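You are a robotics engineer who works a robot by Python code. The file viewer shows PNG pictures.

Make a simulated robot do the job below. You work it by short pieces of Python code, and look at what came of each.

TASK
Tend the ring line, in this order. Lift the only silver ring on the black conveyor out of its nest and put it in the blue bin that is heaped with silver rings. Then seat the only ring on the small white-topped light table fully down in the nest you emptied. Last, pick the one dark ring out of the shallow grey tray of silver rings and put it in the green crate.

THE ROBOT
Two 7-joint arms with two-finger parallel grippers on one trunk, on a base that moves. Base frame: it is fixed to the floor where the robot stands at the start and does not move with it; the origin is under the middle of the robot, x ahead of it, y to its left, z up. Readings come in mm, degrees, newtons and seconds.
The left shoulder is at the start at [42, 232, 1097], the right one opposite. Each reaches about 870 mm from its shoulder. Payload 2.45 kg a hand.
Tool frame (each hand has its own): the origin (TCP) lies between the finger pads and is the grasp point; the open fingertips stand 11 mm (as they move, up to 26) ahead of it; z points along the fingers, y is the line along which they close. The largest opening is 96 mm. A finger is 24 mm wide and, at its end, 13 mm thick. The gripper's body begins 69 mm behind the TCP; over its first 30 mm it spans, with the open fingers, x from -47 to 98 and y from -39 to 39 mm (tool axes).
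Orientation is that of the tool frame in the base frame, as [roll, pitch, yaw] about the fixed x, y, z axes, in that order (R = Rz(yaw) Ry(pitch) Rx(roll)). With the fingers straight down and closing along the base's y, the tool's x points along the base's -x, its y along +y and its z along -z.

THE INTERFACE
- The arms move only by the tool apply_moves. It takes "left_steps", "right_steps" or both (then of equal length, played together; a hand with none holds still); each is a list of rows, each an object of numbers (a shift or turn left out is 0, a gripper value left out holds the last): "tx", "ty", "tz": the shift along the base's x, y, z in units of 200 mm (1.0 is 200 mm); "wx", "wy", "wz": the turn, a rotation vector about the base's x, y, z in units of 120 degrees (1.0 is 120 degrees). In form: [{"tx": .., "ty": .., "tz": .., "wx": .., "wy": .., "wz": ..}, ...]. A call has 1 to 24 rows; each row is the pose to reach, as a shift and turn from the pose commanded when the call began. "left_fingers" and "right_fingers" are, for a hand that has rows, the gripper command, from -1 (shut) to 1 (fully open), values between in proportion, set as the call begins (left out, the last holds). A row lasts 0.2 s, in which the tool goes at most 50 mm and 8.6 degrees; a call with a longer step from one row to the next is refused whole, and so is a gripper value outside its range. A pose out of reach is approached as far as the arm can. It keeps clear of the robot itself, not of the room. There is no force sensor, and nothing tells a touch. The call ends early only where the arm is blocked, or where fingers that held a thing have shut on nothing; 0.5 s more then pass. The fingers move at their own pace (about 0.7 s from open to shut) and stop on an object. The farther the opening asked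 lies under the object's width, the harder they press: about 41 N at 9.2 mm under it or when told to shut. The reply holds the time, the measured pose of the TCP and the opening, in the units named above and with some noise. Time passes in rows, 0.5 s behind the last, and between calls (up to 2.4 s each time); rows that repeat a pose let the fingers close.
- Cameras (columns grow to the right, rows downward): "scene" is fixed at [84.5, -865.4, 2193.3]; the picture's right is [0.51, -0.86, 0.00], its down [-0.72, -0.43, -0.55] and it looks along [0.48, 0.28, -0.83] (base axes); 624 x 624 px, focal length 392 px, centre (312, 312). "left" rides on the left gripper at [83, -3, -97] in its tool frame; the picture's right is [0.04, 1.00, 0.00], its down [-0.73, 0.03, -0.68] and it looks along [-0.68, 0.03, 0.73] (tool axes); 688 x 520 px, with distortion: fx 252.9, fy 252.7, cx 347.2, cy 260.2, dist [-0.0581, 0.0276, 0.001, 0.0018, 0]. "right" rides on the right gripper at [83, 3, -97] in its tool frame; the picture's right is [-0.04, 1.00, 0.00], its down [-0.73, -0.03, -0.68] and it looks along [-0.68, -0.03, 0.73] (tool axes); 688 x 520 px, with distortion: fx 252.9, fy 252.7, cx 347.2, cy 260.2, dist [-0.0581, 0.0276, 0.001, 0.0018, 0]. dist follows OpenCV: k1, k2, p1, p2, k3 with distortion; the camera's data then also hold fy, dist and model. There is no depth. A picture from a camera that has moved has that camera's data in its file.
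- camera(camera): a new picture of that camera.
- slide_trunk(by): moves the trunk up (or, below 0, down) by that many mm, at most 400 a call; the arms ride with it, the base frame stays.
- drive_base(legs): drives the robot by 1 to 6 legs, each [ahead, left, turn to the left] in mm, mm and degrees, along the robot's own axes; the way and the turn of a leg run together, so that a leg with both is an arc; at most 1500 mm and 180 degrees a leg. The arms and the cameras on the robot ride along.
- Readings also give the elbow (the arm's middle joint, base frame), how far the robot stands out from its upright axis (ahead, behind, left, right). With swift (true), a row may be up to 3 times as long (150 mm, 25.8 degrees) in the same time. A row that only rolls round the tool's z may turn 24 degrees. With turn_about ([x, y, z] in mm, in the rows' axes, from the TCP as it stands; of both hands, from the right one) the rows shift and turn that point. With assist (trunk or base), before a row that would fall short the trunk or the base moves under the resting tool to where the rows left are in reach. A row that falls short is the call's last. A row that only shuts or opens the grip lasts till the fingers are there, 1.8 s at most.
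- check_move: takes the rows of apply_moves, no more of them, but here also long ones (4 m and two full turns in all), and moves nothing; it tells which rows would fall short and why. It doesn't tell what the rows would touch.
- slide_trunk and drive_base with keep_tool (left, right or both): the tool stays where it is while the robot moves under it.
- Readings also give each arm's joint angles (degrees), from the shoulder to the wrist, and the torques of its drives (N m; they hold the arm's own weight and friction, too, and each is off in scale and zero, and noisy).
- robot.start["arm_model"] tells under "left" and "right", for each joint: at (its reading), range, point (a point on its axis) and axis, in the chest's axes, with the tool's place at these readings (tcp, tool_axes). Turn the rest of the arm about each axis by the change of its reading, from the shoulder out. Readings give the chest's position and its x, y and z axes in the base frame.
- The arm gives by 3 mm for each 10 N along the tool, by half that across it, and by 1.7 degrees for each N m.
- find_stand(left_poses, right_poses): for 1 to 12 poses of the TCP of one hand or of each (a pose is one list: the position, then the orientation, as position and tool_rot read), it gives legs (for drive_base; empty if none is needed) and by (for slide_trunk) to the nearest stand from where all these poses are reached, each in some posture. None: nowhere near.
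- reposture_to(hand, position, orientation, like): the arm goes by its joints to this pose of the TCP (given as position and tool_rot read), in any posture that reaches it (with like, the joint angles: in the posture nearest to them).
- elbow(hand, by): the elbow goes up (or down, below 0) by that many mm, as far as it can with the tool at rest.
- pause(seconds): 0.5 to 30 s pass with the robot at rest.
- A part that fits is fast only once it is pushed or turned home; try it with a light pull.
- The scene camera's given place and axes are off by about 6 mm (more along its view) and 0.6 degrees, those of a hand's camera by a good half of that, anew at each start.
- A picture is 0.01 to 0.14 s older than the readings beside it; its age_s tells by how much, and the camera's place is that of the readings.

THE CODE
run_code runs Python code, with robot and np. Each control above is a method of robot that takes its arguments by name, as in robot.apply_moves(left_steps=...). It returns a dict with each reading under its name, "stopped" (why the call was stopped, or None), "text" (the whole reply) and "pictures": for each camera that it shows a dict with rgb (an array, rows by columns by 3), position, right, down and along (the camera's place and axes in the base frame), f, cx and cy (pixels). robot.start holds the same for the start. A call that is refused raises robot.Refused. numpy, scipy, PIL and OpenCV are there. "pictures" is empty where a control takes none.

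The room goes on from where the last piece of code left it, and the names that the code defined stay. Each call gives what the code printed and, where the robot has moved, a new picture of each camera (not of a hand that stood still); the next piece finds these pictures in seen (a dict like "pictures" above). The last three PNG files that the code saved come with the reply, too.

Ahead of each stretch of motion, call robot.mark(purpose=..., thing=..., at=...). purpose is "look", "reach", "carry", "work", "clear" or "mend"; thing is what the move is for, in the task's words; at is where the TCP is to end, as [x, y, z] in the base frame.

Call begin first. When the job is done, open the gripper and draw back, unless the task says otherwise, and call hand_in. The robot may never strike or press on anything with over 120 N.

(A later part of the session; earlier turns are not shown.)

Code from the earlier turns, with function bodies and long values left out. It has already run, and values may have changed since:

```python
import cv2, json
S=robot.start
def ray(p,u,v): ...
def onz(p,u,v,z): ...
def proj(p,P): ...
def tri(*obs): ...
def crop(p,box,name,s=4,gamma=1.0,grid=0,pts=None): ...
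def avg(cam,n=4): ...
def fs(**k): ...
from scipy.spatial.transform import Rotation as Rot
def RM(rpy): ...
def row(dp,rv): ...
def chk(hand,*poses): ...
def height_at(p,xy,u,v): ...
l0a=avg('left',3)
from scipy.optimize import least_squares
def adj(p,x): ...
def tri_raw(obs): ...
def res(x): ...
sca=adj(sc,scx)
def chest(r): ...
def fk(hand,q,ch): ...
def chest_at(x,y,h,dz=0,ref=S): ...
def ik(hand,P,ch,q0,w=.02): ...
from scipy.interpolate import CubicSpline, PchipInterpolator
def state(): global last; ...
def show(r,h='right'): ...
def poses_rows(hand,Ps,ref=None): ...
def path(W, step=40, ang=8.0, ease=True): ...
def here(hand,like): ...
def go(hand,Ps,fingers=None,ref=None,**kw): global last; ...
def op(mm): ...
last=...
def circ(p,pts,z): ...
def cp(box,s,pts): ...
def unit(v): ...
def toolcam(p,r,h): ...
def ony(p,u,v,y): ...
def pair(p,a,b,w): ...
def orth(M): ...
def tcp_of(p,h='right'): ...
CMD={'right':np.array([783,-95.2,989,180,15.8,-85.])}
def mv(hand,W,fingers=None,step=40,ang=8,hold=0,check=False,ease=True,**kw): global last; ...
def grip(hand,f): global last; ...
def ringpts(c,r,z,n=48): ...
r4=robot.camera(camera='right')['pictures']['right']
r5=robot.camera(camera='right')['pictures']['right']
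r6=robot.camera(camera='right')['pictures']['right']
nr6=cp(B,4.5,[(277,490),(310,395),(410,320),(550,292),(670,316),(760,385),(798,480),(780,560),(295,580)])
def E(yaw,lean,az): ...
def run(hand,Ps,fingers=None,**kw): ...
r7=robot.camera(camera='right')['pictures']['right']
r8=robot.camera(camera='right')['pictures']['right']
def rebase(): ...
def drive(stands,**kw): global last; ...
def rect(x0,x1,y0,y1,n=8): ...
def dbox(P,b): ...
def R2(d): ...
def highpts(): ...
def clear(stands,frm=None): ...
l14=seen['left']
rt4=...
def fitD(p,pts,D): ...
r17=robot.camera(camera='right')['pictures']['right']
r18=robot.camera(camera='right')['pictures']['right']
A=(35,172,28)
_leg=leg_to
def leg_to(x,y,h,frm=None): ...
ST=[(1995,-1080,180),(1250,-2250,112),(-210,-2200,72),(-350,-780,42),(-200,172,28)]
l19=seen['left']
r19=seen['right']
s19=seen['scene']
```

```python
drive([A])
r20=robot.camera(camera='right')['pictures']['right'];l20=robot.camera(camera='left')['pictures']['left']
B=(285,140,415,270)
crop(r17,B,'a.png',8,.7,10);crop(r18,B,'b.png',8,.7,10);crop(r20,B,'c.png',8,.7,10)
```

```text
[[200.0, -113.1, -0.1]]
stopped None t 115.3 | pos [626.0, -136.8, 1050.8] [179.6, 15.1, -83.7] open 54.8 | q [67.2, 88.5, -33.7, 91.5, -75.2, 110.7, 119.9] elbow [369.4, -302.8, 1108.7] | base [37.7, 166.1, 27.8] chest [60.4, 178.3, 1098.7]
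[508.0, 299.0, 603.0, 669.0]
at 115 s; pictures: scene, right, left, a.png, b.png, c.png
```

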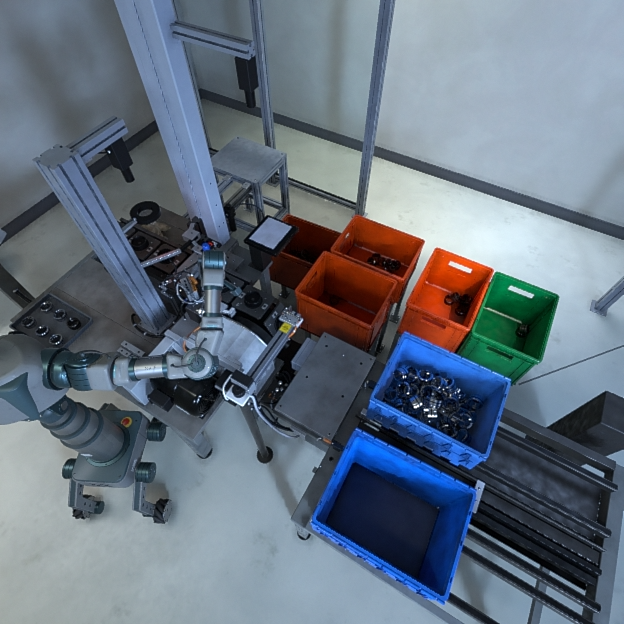

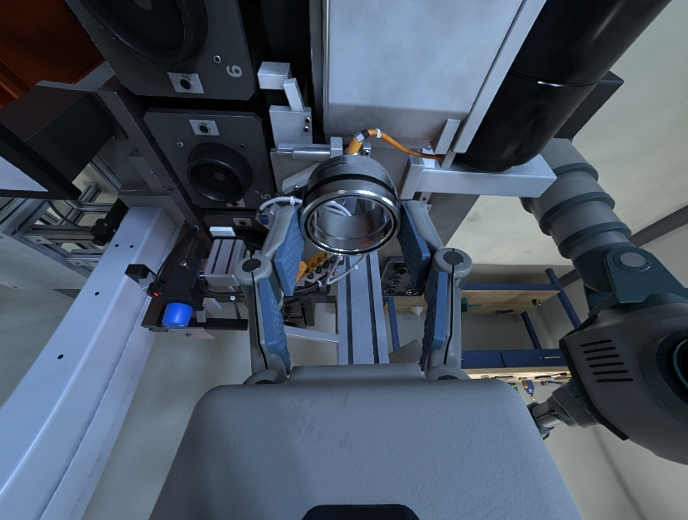

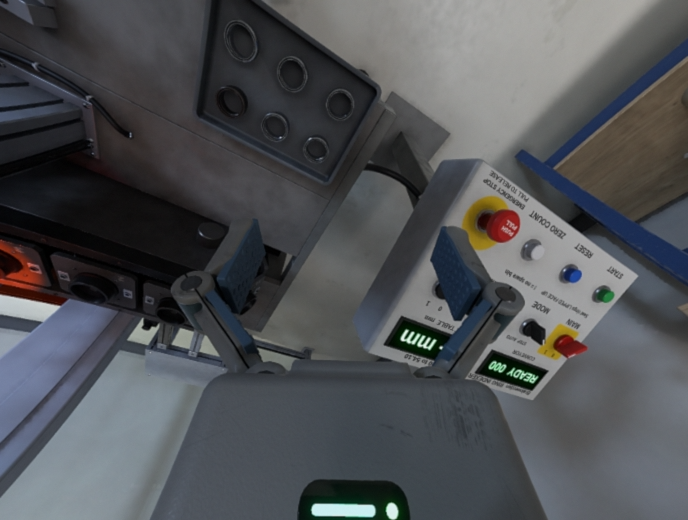

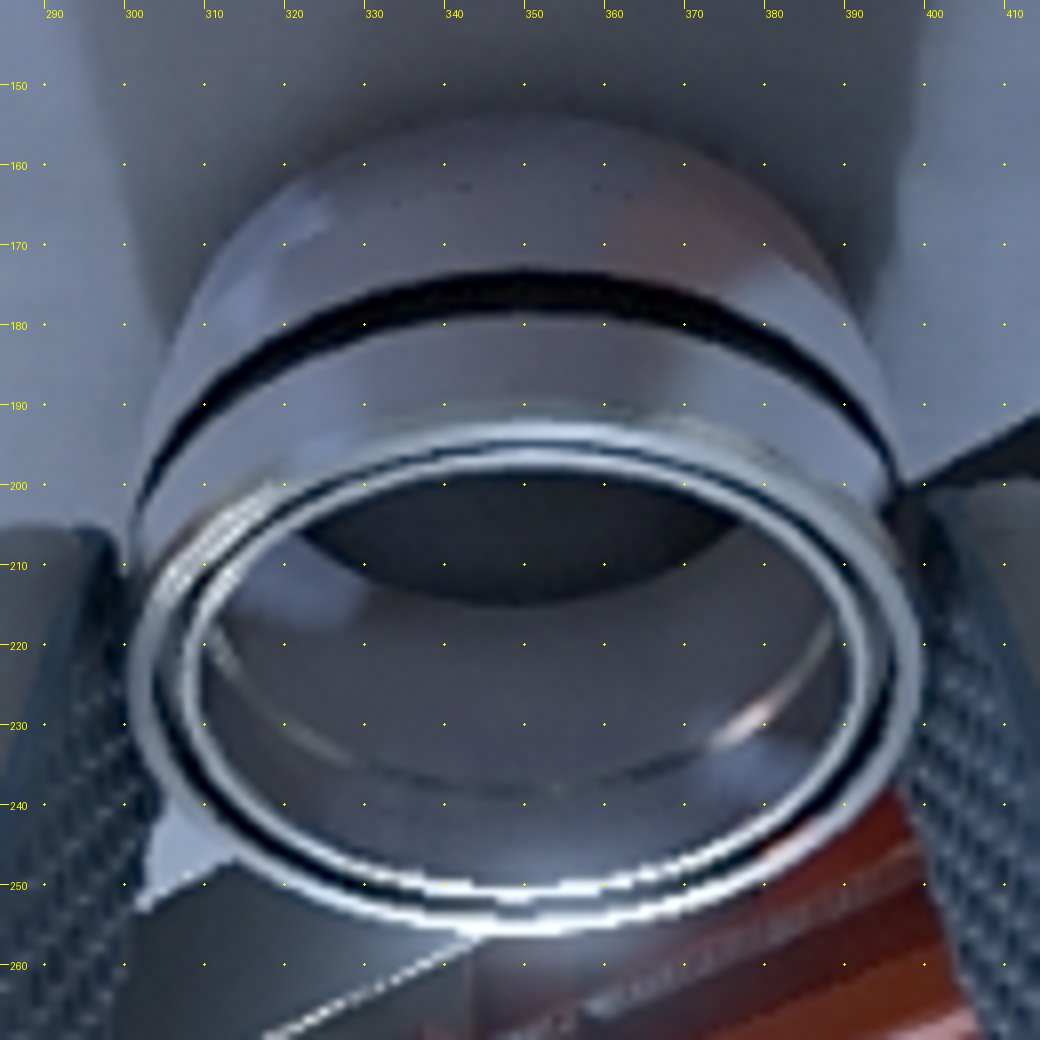

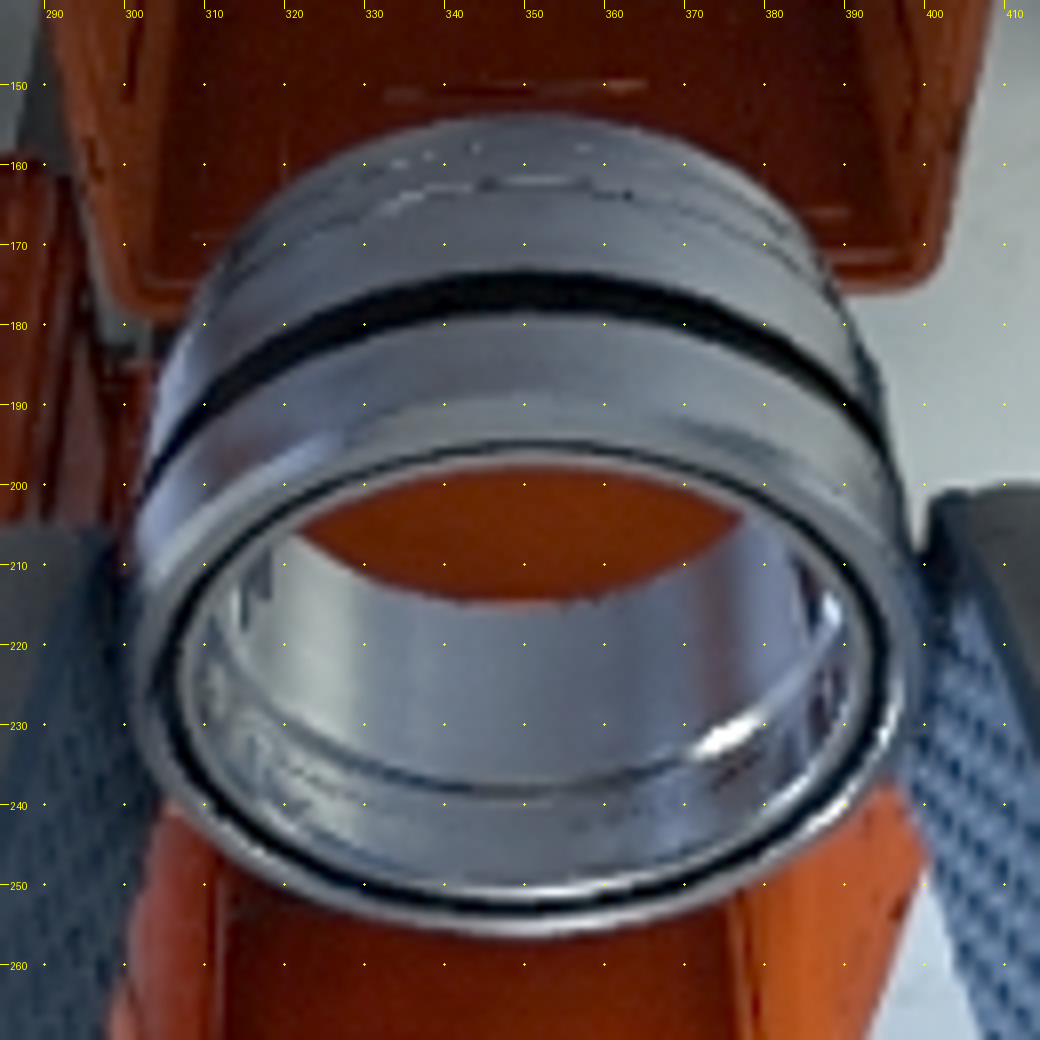

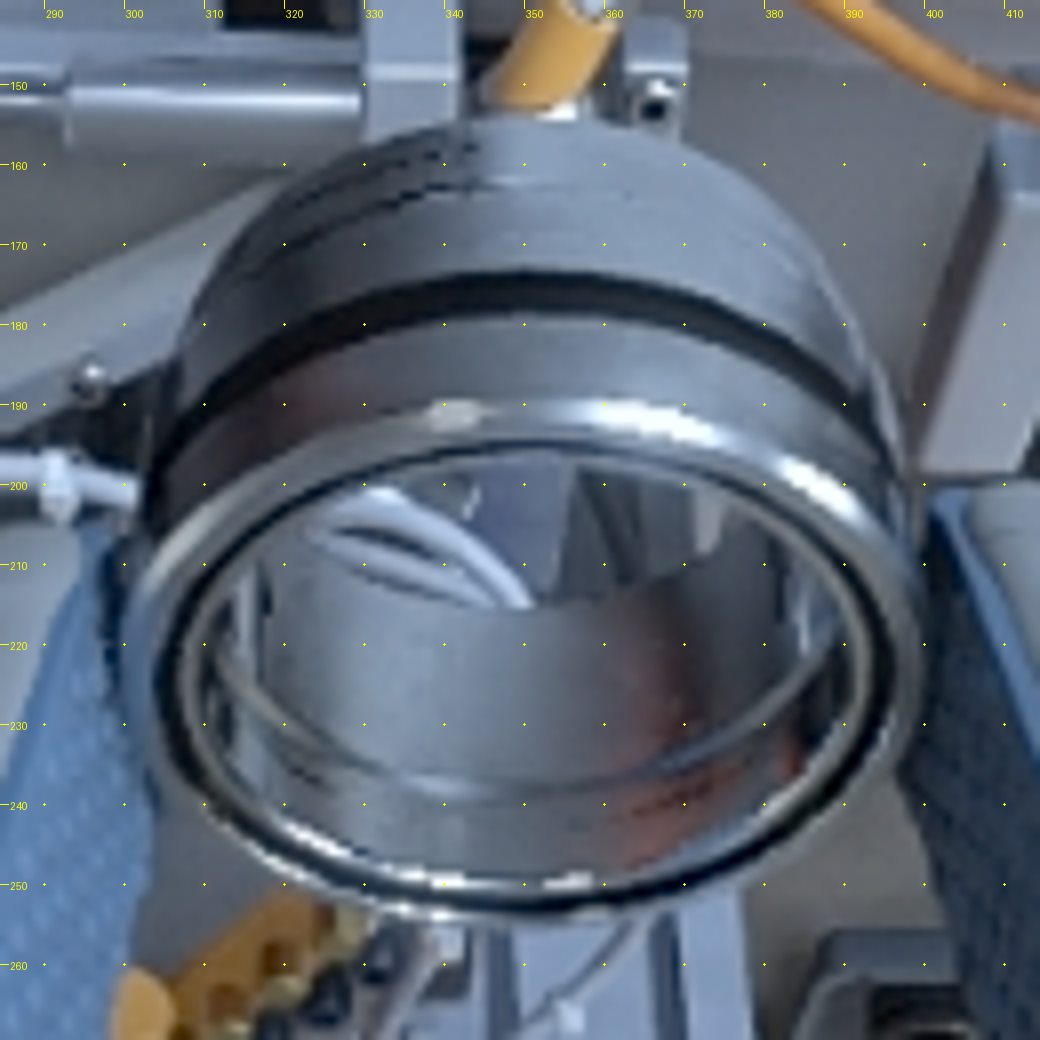

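```python
from scipy.ndimage import map_coordinates, gaussian_filter
from scipy.optimize import minimize
def gray(p): return p['rgb'].astype(float).mean(2)
for nm,p in(('r6',r6),('r7',r7),('r8',r8),('r17',r17),('r18',r18),('r19',r19),('r20',r20)):
    g=gray(p)
    def prof(u0,u1,v0,v1,ax):
        a=g[v0:v1,u0:u1].mean(ax);x=np.arange(len(a))+(v0 if ax==1 else u0)
        xs=np.linspace(x[0],x[-1],400);return xs,CubicSpline(x,a)
    def mn(*a): xs,f=prof(*a);return round(xs[np.argmin(f(xs))],2)
    def ed(s,*a): xs,f=prof(*a);return round(xs[np.argmax(s*f(xs,1))],2)
    o=0 if nm in('r6','r7','r8') else -3
    print(nm,'groove',ed(-1,347,355,172+o,180+o,1),ed(1,347,355,179+o,187+o,1),'dark near',mn(347,355,196+o,201+o,1),'far',mn(346,353,253+o//2,258+o//2,1),'L',mn(304,309,226+o,230+o,0),'R',mn(392,397,224+o,228+o,0))
crop(r20,(170,120,270,220),'a.png',10,.55,10)
crop(r7,(285,140,415,270),'b.png',8,.7,10)
```

```text
r6 groove 176.35 182.44 dark near 198.62 far 255.46 L 305.67 R 394.55
r7 groove 176.47 182.49 dark near 198.91 far 255.39 L 305.88 R 394.63
r8 groove 176.47 182.47 dark near 198.88 far 255.31 L 305.63 R 394.79
r17 groove 173.28 179.02 dark near 195.06 far 253.21 L 304.0 R 396.0
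r18 groove 173.39 179.02 dark near 195.09 far 253.17 L 305.55 R 394.36
r19 groove 173.33 179.12 dark near 195.1 far 252.74 L 305.55 R 394.62
r20 groove 173.32 179.14 dark near 195.09 far 252.81 L 305.54 R 394.51
at 115 s; pictures: a.png, b.png
```

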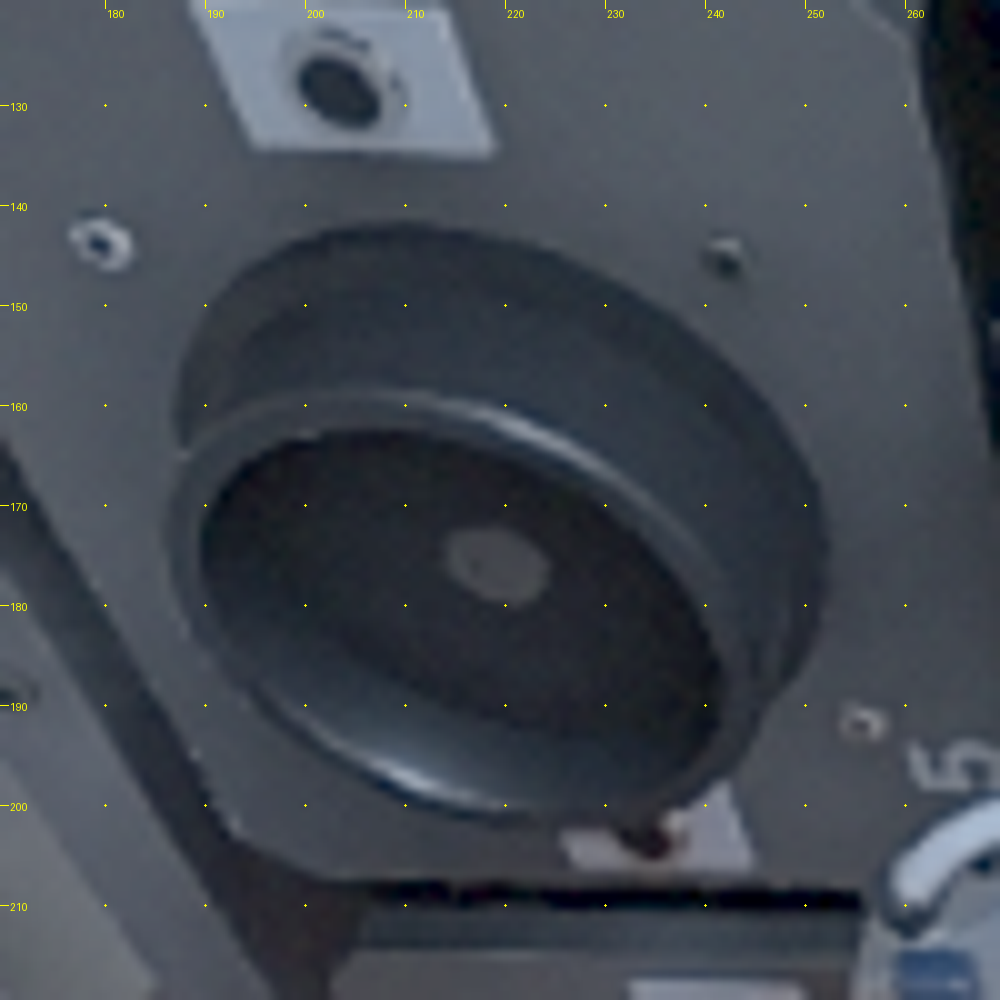

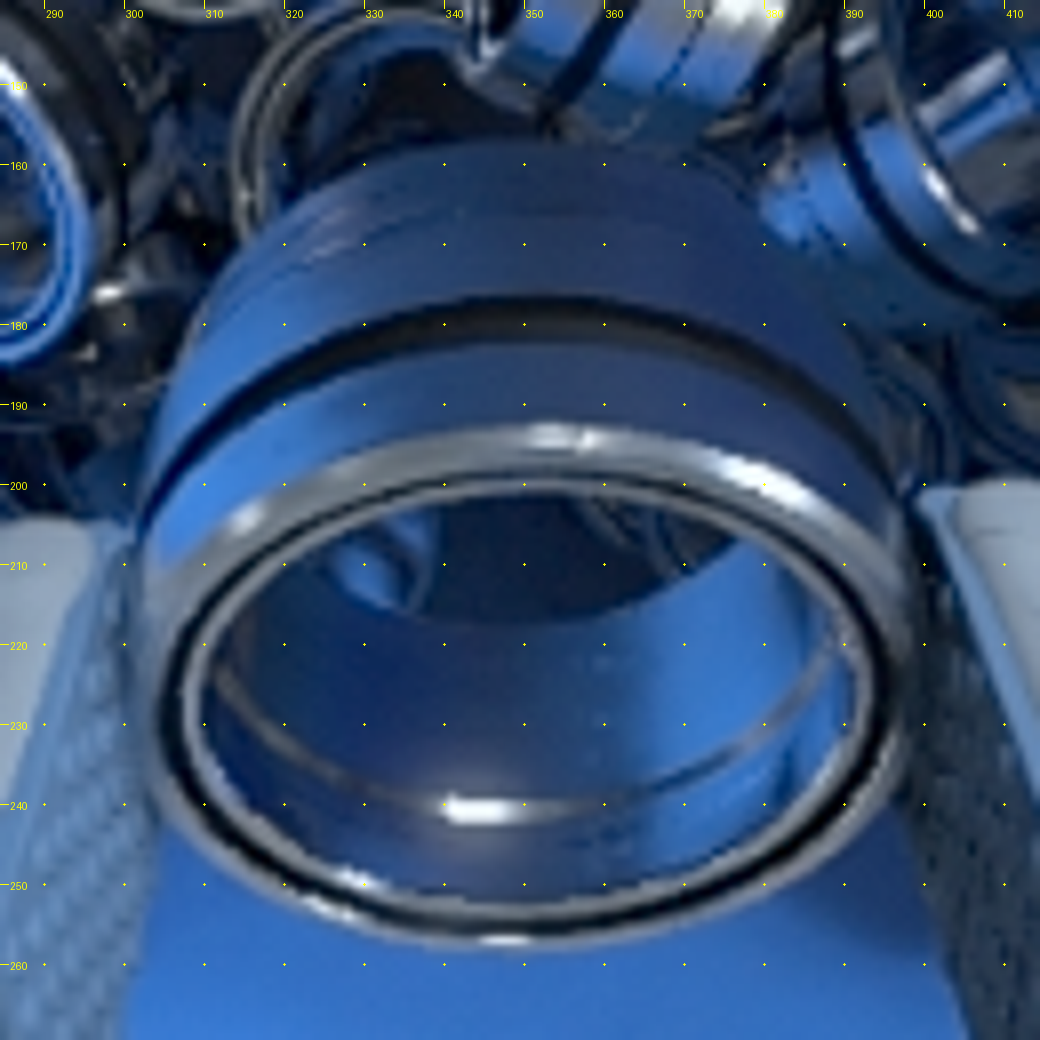

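```python
print(CMD['right']);CMD['right'][5]=(CMD['right'][5]+180)%360-180
E3=[180.1,15.0,-83]
W=[[755,-100,995,*E3],[776,-52,947,*E3],[776,-27,928,*E3]]
mv('right',W,step=28,check=True)
mv('right',W,step=28,hold=1)
r21=robot.camera(camera='right')['pictures']['right'];print(tcp_of(r21)[0])
crop(r21,(230,50,490,280),'a.png',4.5,.6,20)
```

```text
[ 626.  -136.8 1050.8  179.6   15.1  -83.7]
10 every row is in reach
stopped None t 118.3 | pos [775.7, -27.0, 928.6] [179.9, 15.1, -83.1] open 54.8 | q [78.5, 58.8, -51.1, 60.6, -95.3, 100.7, 109.8] elbow [481.3, -179.0, 1058.5] | base [37.6, 166.4, 27.8] chest [60.8, 178.9, 1098.2]
[776.18450591 -28.86617979 927.79209854]
at 118 s; pictures: scene, right, a.png
```

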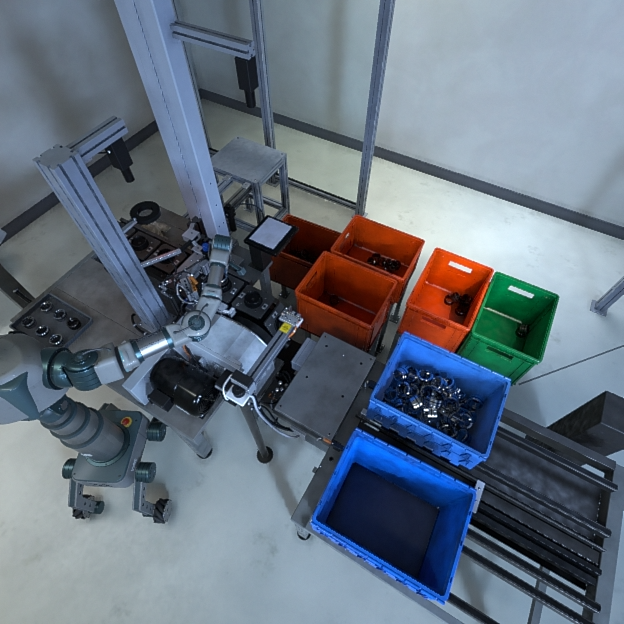

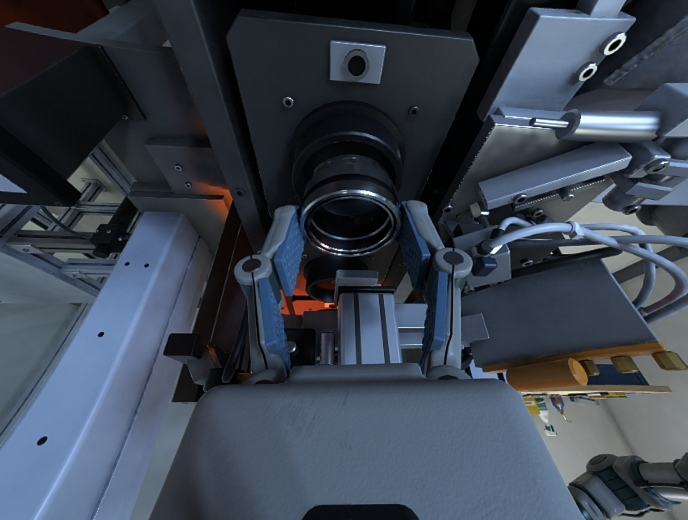

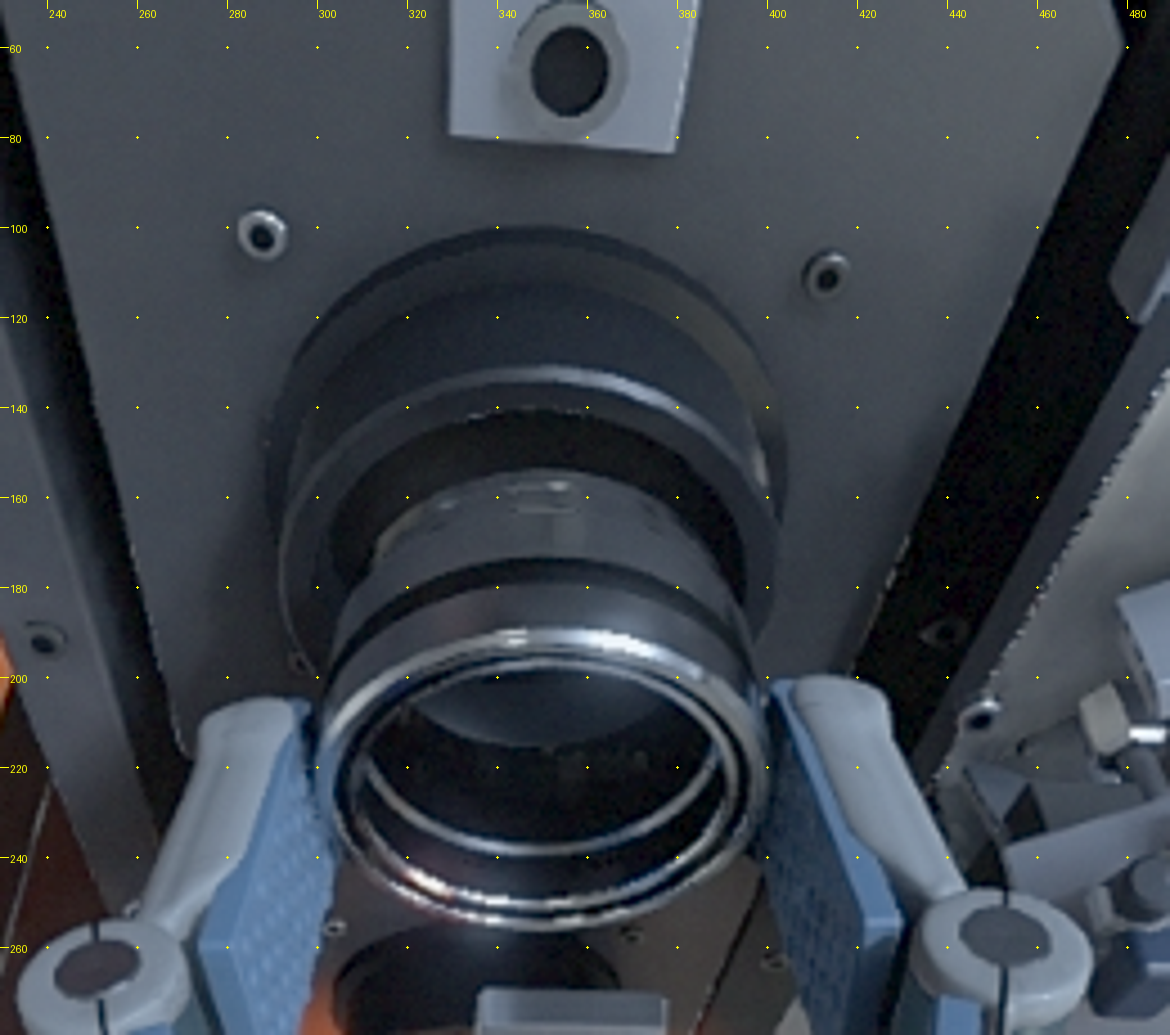

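```python
def g8(p): return cv2.GaussianBlur((255*(gray(p)/255)**.6).astype(np.uint8),(0,0),.8)
mask=np.full((520,688),255,np.uint8);mask[345:]=0;mask[185:,220:490]=0;mask[135:,285:415]=0;mask[:12]=0;mask[:,:12]=0;mask[:,-12:]=0
def relpose(base,others,fixed):
    a=g8(base);p0=cv2.goodFeaturesToTrack(a,250,.02,8,mask=mask,blockSize=5);T=[p0[:,0]];ok=np.ones(len(p0),bool)
    for o in others:
        b=g8(o);p1,st,_=cv2.calcOpticalFlowPyrLK(a,b,p0,None,winSize=(15,15),maxLevel=3);pb,st2,_=cv2.calcOpticalFlowPyrLK(b,a,p1,None,winSize=(15,15),maxLevel=3)
        ok&=(st[:,0]==1)&(np.linalg.norm(pb-p0,axis=2)[:,0]<.4);T.append(p1[:,0])
    T=[t[ok] for t in T];ps=[base]+others;n=ok.sum()
    D=np.array([ray(base,*t)[1] for t in T[0]]);m=len(ps)
    def res(x):
        cams=[adj(p,x[6*i:6*i+6]) for i,p in enumerate(ps)];X=cams[0]['position']+Rot.from_rotvec(x[3:6],degrees=True).apply(D)*(200/x[6*m:,None])
        out=[((proj(c,X)-t)/.35).ravel() for c,t in zip(cams[1:],T[1:])]
        out.append((x[:6*m].reshape(-1,6)/[1,1,1,.12,.12,.12]).ravel())
        pl=[i for i,t in enumerate(T[0]) if min(np.hypot(*(t-f)) for f in fixed)<7]
        out.append((X[pl,2]-850)/1.5);return np.concatenate(out)
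    s=least_squares(res,np.r_[np.zeros(6*m),np.ones(n)],loss='soft_l1',max_nfev=60)
    print(n,'pts, median err px',np.median(np.abs(s.fun))*.35)
    cams=[adj(p,s.x[6*i:6*i+6]) for i,p in enumerate(ps)]
    for c in cams: t,R=tcp_of(c);print(t.round(2),Rot.from_matrix(R).as_euler('xyz',degrees=True).round(2),'ringpt',(t+R@[6,1.5,28]).round(2))
    return cams
FX=[(288,104),(418,114),(332,81),(383,85),(333,42),(389,46),(359,67)]
cams=relpose(r6,[r4,r5,r21],FX)
B=(230,50,490,280)
nr21=cp(B,4.5,[(278,560),(310,465),(410,390),(535,364),(650,385),(740,450),(780,540),(765,620),(298,650)])
print(circ(cams[3],nr21,874),circ(cams[0],nr6,874),circ(cams[1],rt4,890))
```

```text
64 pts, median err px 0.15410831290841998
[776.71 -26.46 921.73] [-179.68   15.13  -82.92] ringpt [775.19 -25.12 893.12]
[776.31 -25.35 903.79] [179.84  15.   -83.04] ringpt [774.57 -24.11 875.2 ]
[776.71 -25.66 903.74] [-179.89   14.99  -82.97] ringpt [775.1  -24.4  875.13]
[775.86 -27.97 927.9 ] [-179.87   15.11  -83.04] ringpt [774.25 -26.65 899.3 ]
(array([775.6, -25.1]), np.float64(69.5), 0.29) (array([775.7, -24.9]), np.float64(70.1), 0.25) (array([775.3, -24.5]), np.float64(54.4), 0.26)
at 118 s; pictures: none, as the robot has not moved
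```

```python
c0=CMD['right'][:3].copy();tq0=last['right_joint torques']
robot.mark(purpose='carry',thing='ring fully down into the emptied nest',at=[777,-24,904])
run('right',[[*(c0+d),*E3] for d in ([1.0,2.4,-2],[1.25,2.95,-5],[1.25,2.95,-9],[1.25,2.95,-13],[1.25,2.95,-17],[1.25,2.95,-21],[1.25,2.95,-23.5],[1.25,2.95,-25])])
r22=robot.camera(camera='right')['pictures']['right'];print(tq0,last['right_joint torques'])
cams=relpose(r6,[r4,r5,r22],FX)
crop(r22,(230,100,490,320),'a.png',4.5,.7,20,rt4)
```

```text
stopped None t 120.3 | pos [775.6, -23.6, 904.8] [-180.0, 15.1, -83.0] open 54.8 | q [75.9, 58.7, -51.3, 60.8, -95.2, 97.9, 109.5] elbow [482.8, -178.6, 1046.6] | base [37.6, 166.4, 27.8] chest [60.4, 179.0, 1098.3]
[19.66, 6.54, 6.3, 2.76, 0.28, -0.23, 0.25] [18.22, 5.94, 4.93, 2.58, 0.12, -0.1, 0.32]
63 pts, median err px 0.1635054342739295
[776.39 -26.25 921.88] [-179.59   15.18  -82.94] ringpt [774.91 -24.87 893.27]
[776.02 -25.1  903.94] [179.92  14.99 -83.03] ringpt [774.32 -23.85 875.35]
[776.45 -25.44 903.92] [-179.81   15.01  -82.97] ringpt [774.88 -24.16 875.31]
[776.57 -24.72 904.88] [-179.91   15.09  -83.05] ringpt [774.94 -23.41 876.28]
at 120 s; pictures: scene, right, a.png
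```

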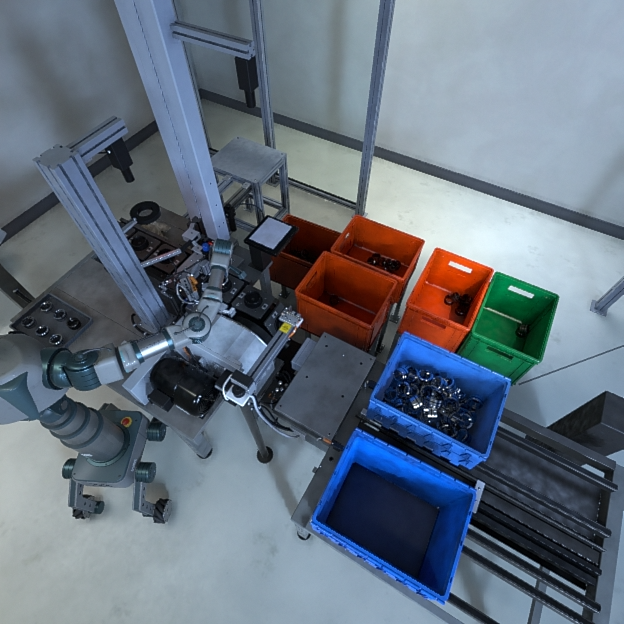

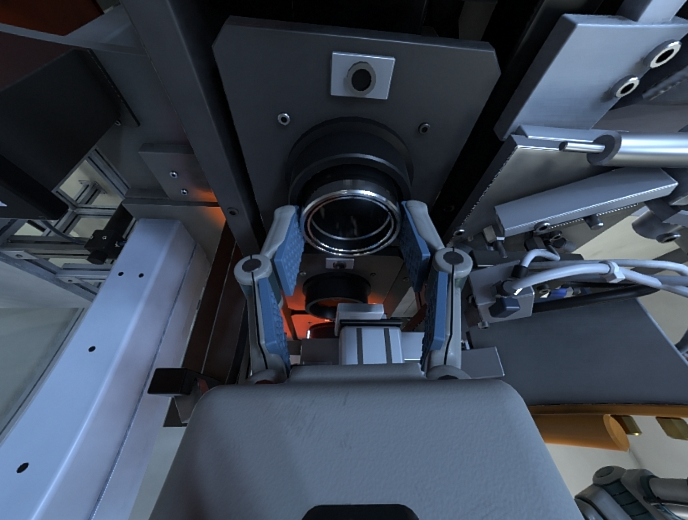

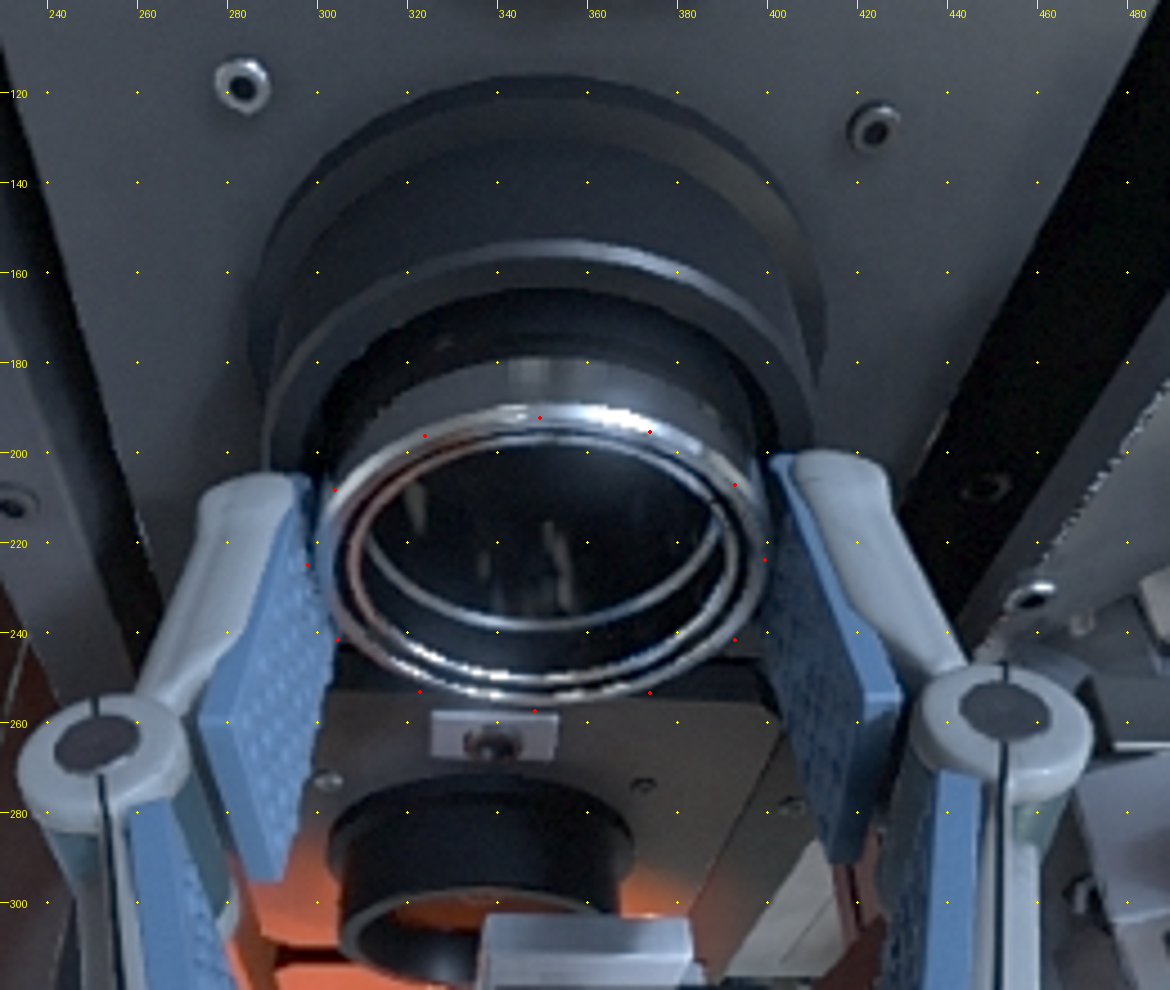

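```python
robot.mark(purpose='clear',thing='ring seated in the nest',at=[650,-150,1045])
c1=CMD['right'][:3].copy()
grip('right',op(65))
r23=robot.camera(camera='right')['pictures']['right']
mv('right',[[*(c1+[0,-8,32]),*E3],[765,-85,990,*E3],[650,-150,1045,*E3]],step=30)
r24=robot.camera(camera='right')['pictures']['right']
cams=relpose(r6,[r4,r23],FX)
crop(r23,(230,100,490,320),'a.png',4.5,.7,20,proj(cams[2],[onz(cams[1],u,v,890) for u,v in rt4]))
crop(r24,(170,110,310,250),'b.png',7,.6,10)
```

```text
stopped None t 120.9 | pos [775.7, -21.8, 902.5] [-180.0, 15.0, -83.1] open 64.7 | q [75.7, 58.7, -51.4, 60.9, -95.3, 97.7, 109.6] elbow [481.4, -176.8, 1046.8] | base [37.5, 166.3, 27.8] chest [60.6, 179.0, 1098.2]
stopped None t 123.4 | pos [648.5, -149.1, 1044.9] [-179.9, 15.0, -83.1] open 64.7 | q [78.3, 86.3, -45.1, 85.5, -78.3, 111.1, 114.8] elbow [380.0, -297.3, 1104.5] | base [37.5, 166.3, 27.8] chest [60.3, 179.1, 1098.9]
61 pts, median err px 0.15069937142283152
[776.38 -26.19 921.68] [-179.63   15.16  -82.94] ringpt [774.88 -24.83 893.07]
[775.99 -25.13 903.87] [179.9   15.02 -83.05] ringpt [774.28 -23.87 875.27]
[776.53 -24.06 902.78] [179.99  14.97 -83.13] ringpt [774.87 -22.81 874.18]
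at 123 s; pictures: scene, right, a.png, b.png
```

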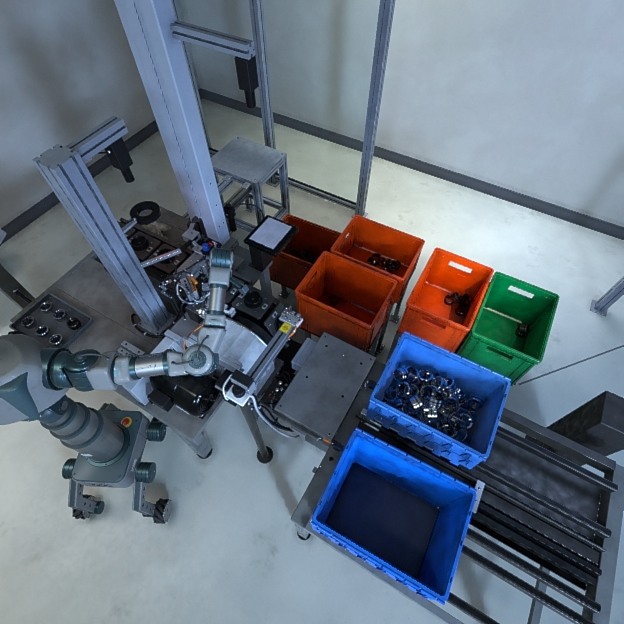

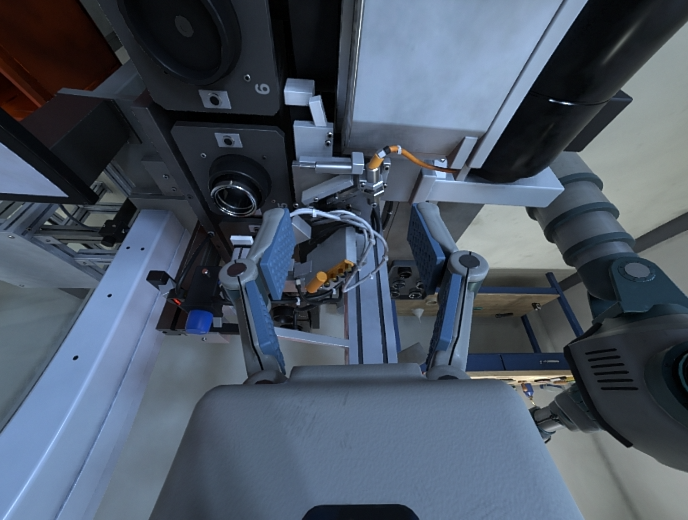

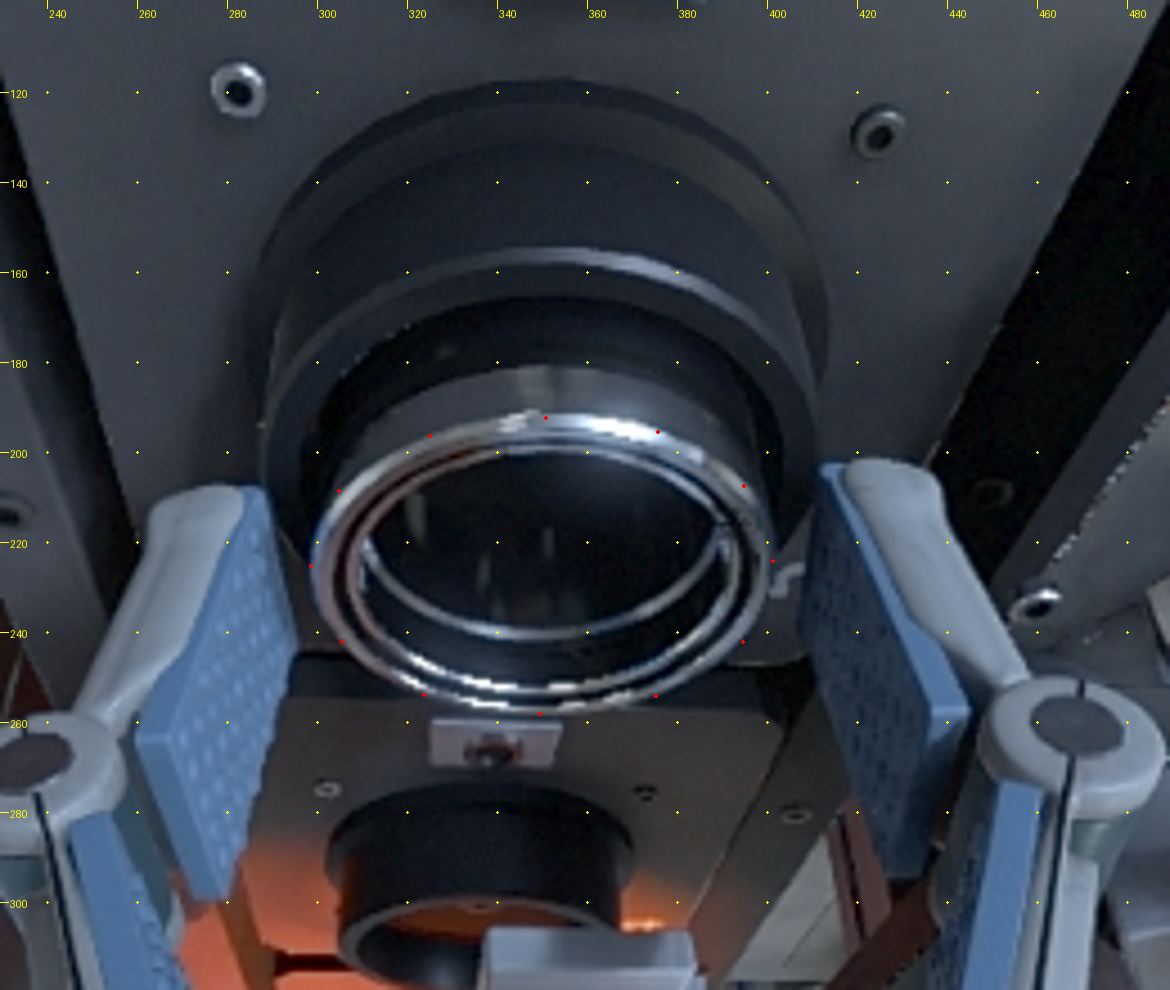

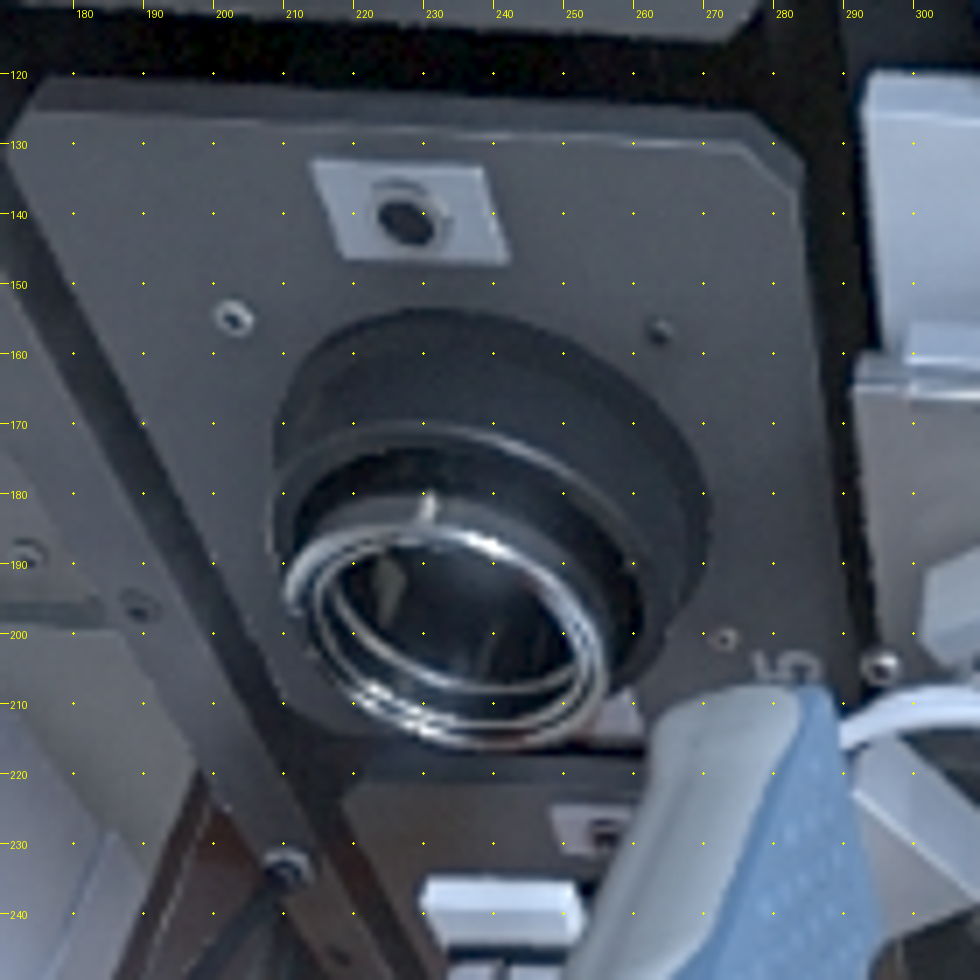

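```python
l24=robot.camera(camera='left')['pictures']['left'];print(last['left_position'],last['left_tool_rot'],last['left_joint angles'])
crop(l24,(185,0,395,190),'a.png',5.5,.65,10)
print(tri((l24,231,101),(l19,204.5,194.5),(l0a,433.5,30.5),(r19,339,268)))
print('tray corner',tri((l24,197,114),(l19,177,201),(l0a,393,75)))
tl=toolcam(S['pictures']['left'],S,'left');tl['position']=np.array([83,-3,-97.])
print('pad',pair(tl,(256.5,218.5),(441,226),96),pair(tl,(264.5,251),(429.5,260),96))
print('green floor',tri((l14,410,282),(sca,500,350)))
crop(l14,(320,170,470,360),'b.png',6,.6,10)
crop(s19,(455,260,570,395),'c.png',8,.7,10)
```

```text
[238.5, 769.0, 1097.7] [180.0, 0.0, -152.5] [120.7, 67.8, -86.8, 91.3, 100.7, -115.4, 26.2]
(array([363. , 578.6, 641.1]), [2.9, 1.9, 0.1, 4.2])
tray corner (array([423. , 519.9, 632.2]), [3.2, 4.6, 4.7])
pad (array([  9.2, -47. ,  12.1]), array([ 8.7, 49. , 11.7])) (array([-13.4, -47. ,  12.6]), array([-15. ,  49. ,  11.1]))
green floor (array([ 1310.8, -1229.9,   548.1]), [29.5, 29.5])
at 123 s; pictures: a.png, b.png, c.png
```

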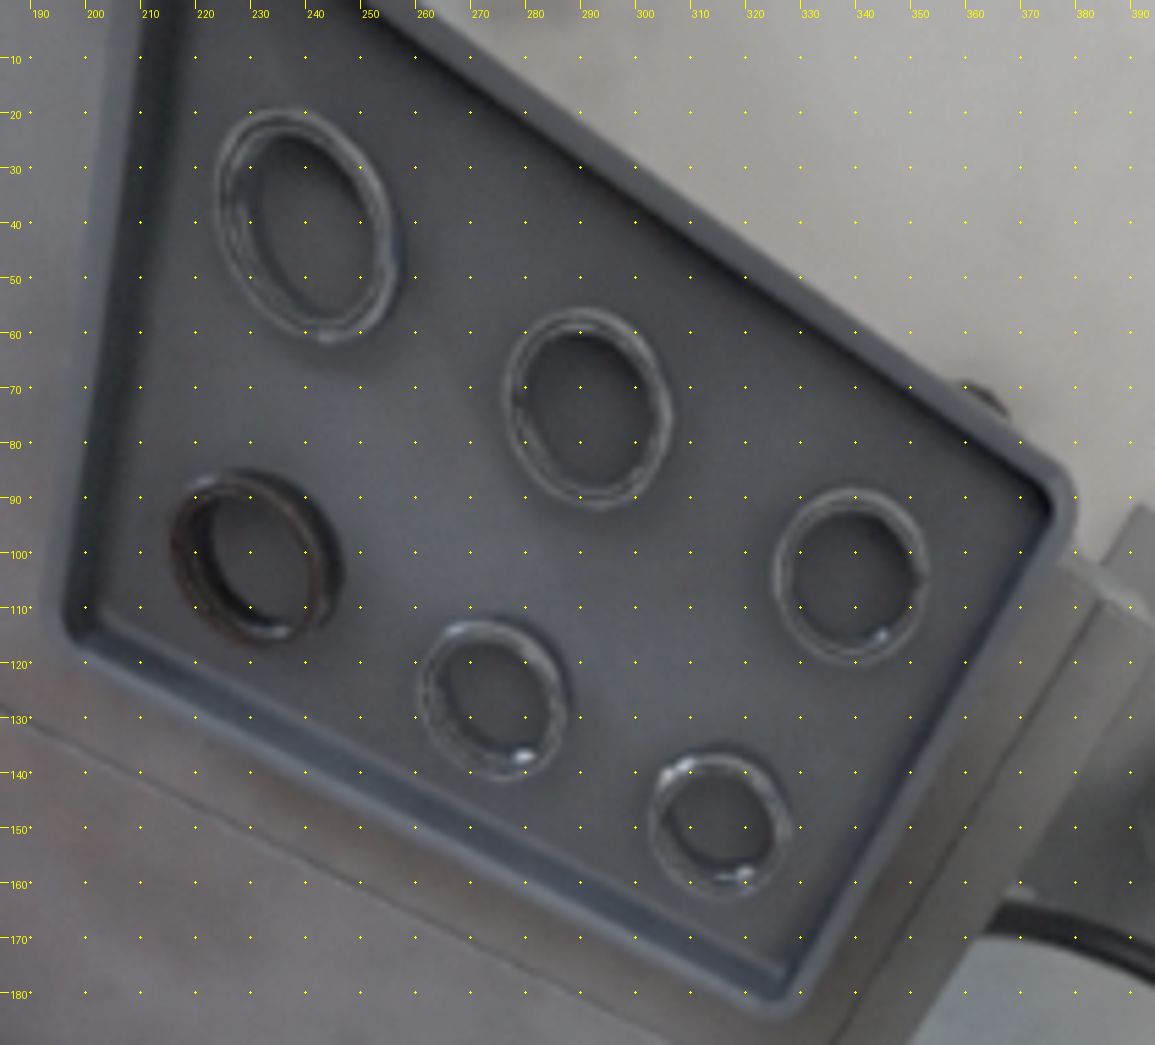

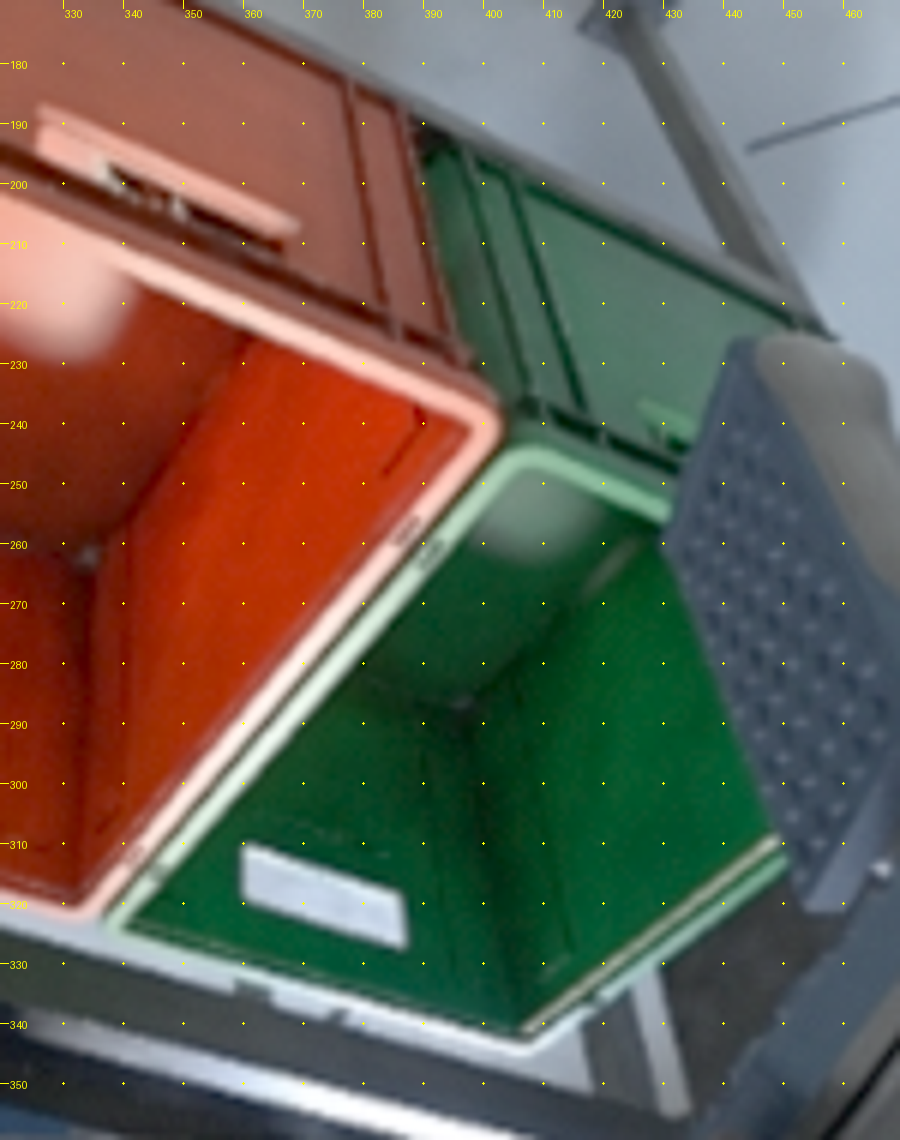

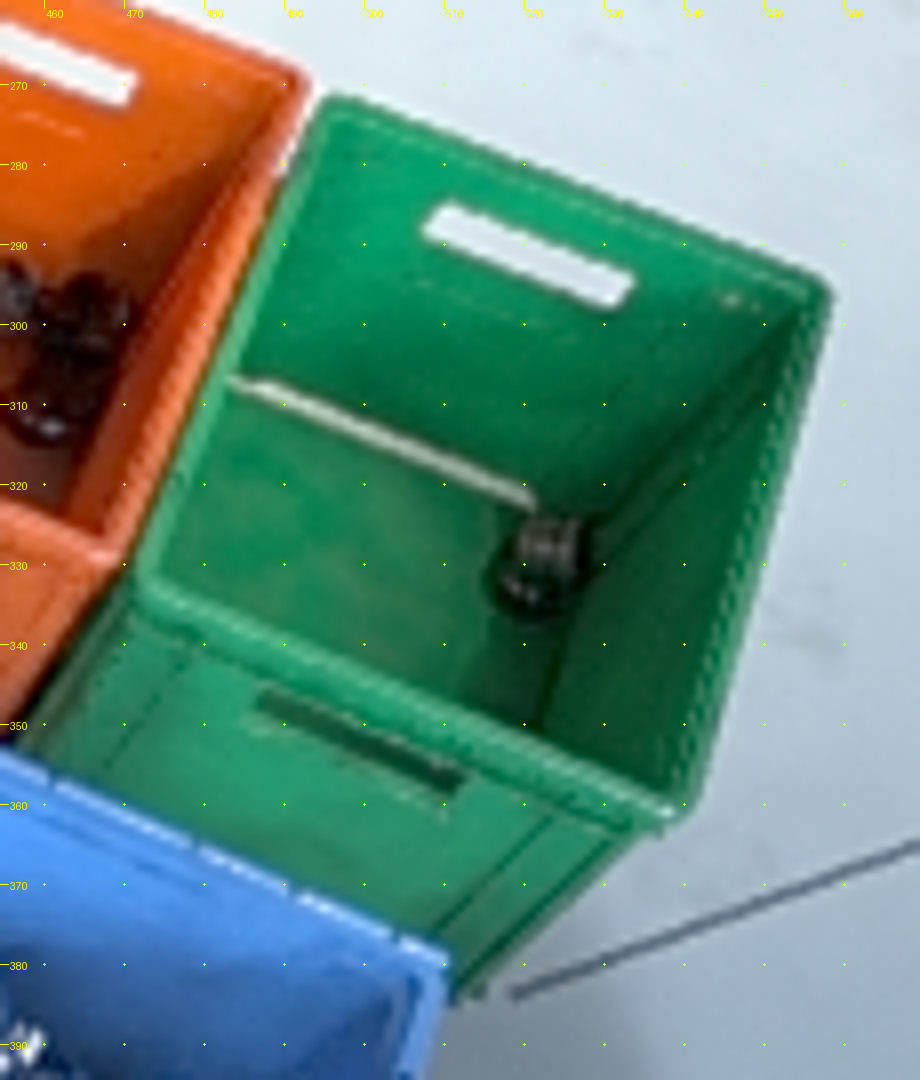

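```python
rebase_r=CMD['right'].copy();CMD['left']=np.array([238.3,769,1097.7,180,0,207.5])
EL=[180,0,220]
robot.mark(purpose='reach',thing='dark ring in the grey tray',at=[362,578,645])
W=[[335,622,850,180,0,216],[361,577,700,*EL]]
mv('left',W+[[361,577,645,*EL]],check=True)
mv('left',W,op(72),step=42,hold=1)
l25=robot.camera(camera='left')['pictures']['left']
crop(l25,(220,50,480,290),'a.png',4.5,.65,20)
```

```text
14 every row is in reach
stopped None t 127.2 | pos [360.4, 576.8, 700.9] [179.7, -0.2, -139.9] open 72.1 | q [82.7, 44.6, -103.6, 100.3, 75.7, -69.5, 72.0] elbow [93.0, 706.8, 1028.8] | base [37.6, 166.3, 27.8] chest [60.7, 178.6, 1099.1]
at 127 s; pictures: scene, left, a.png
```

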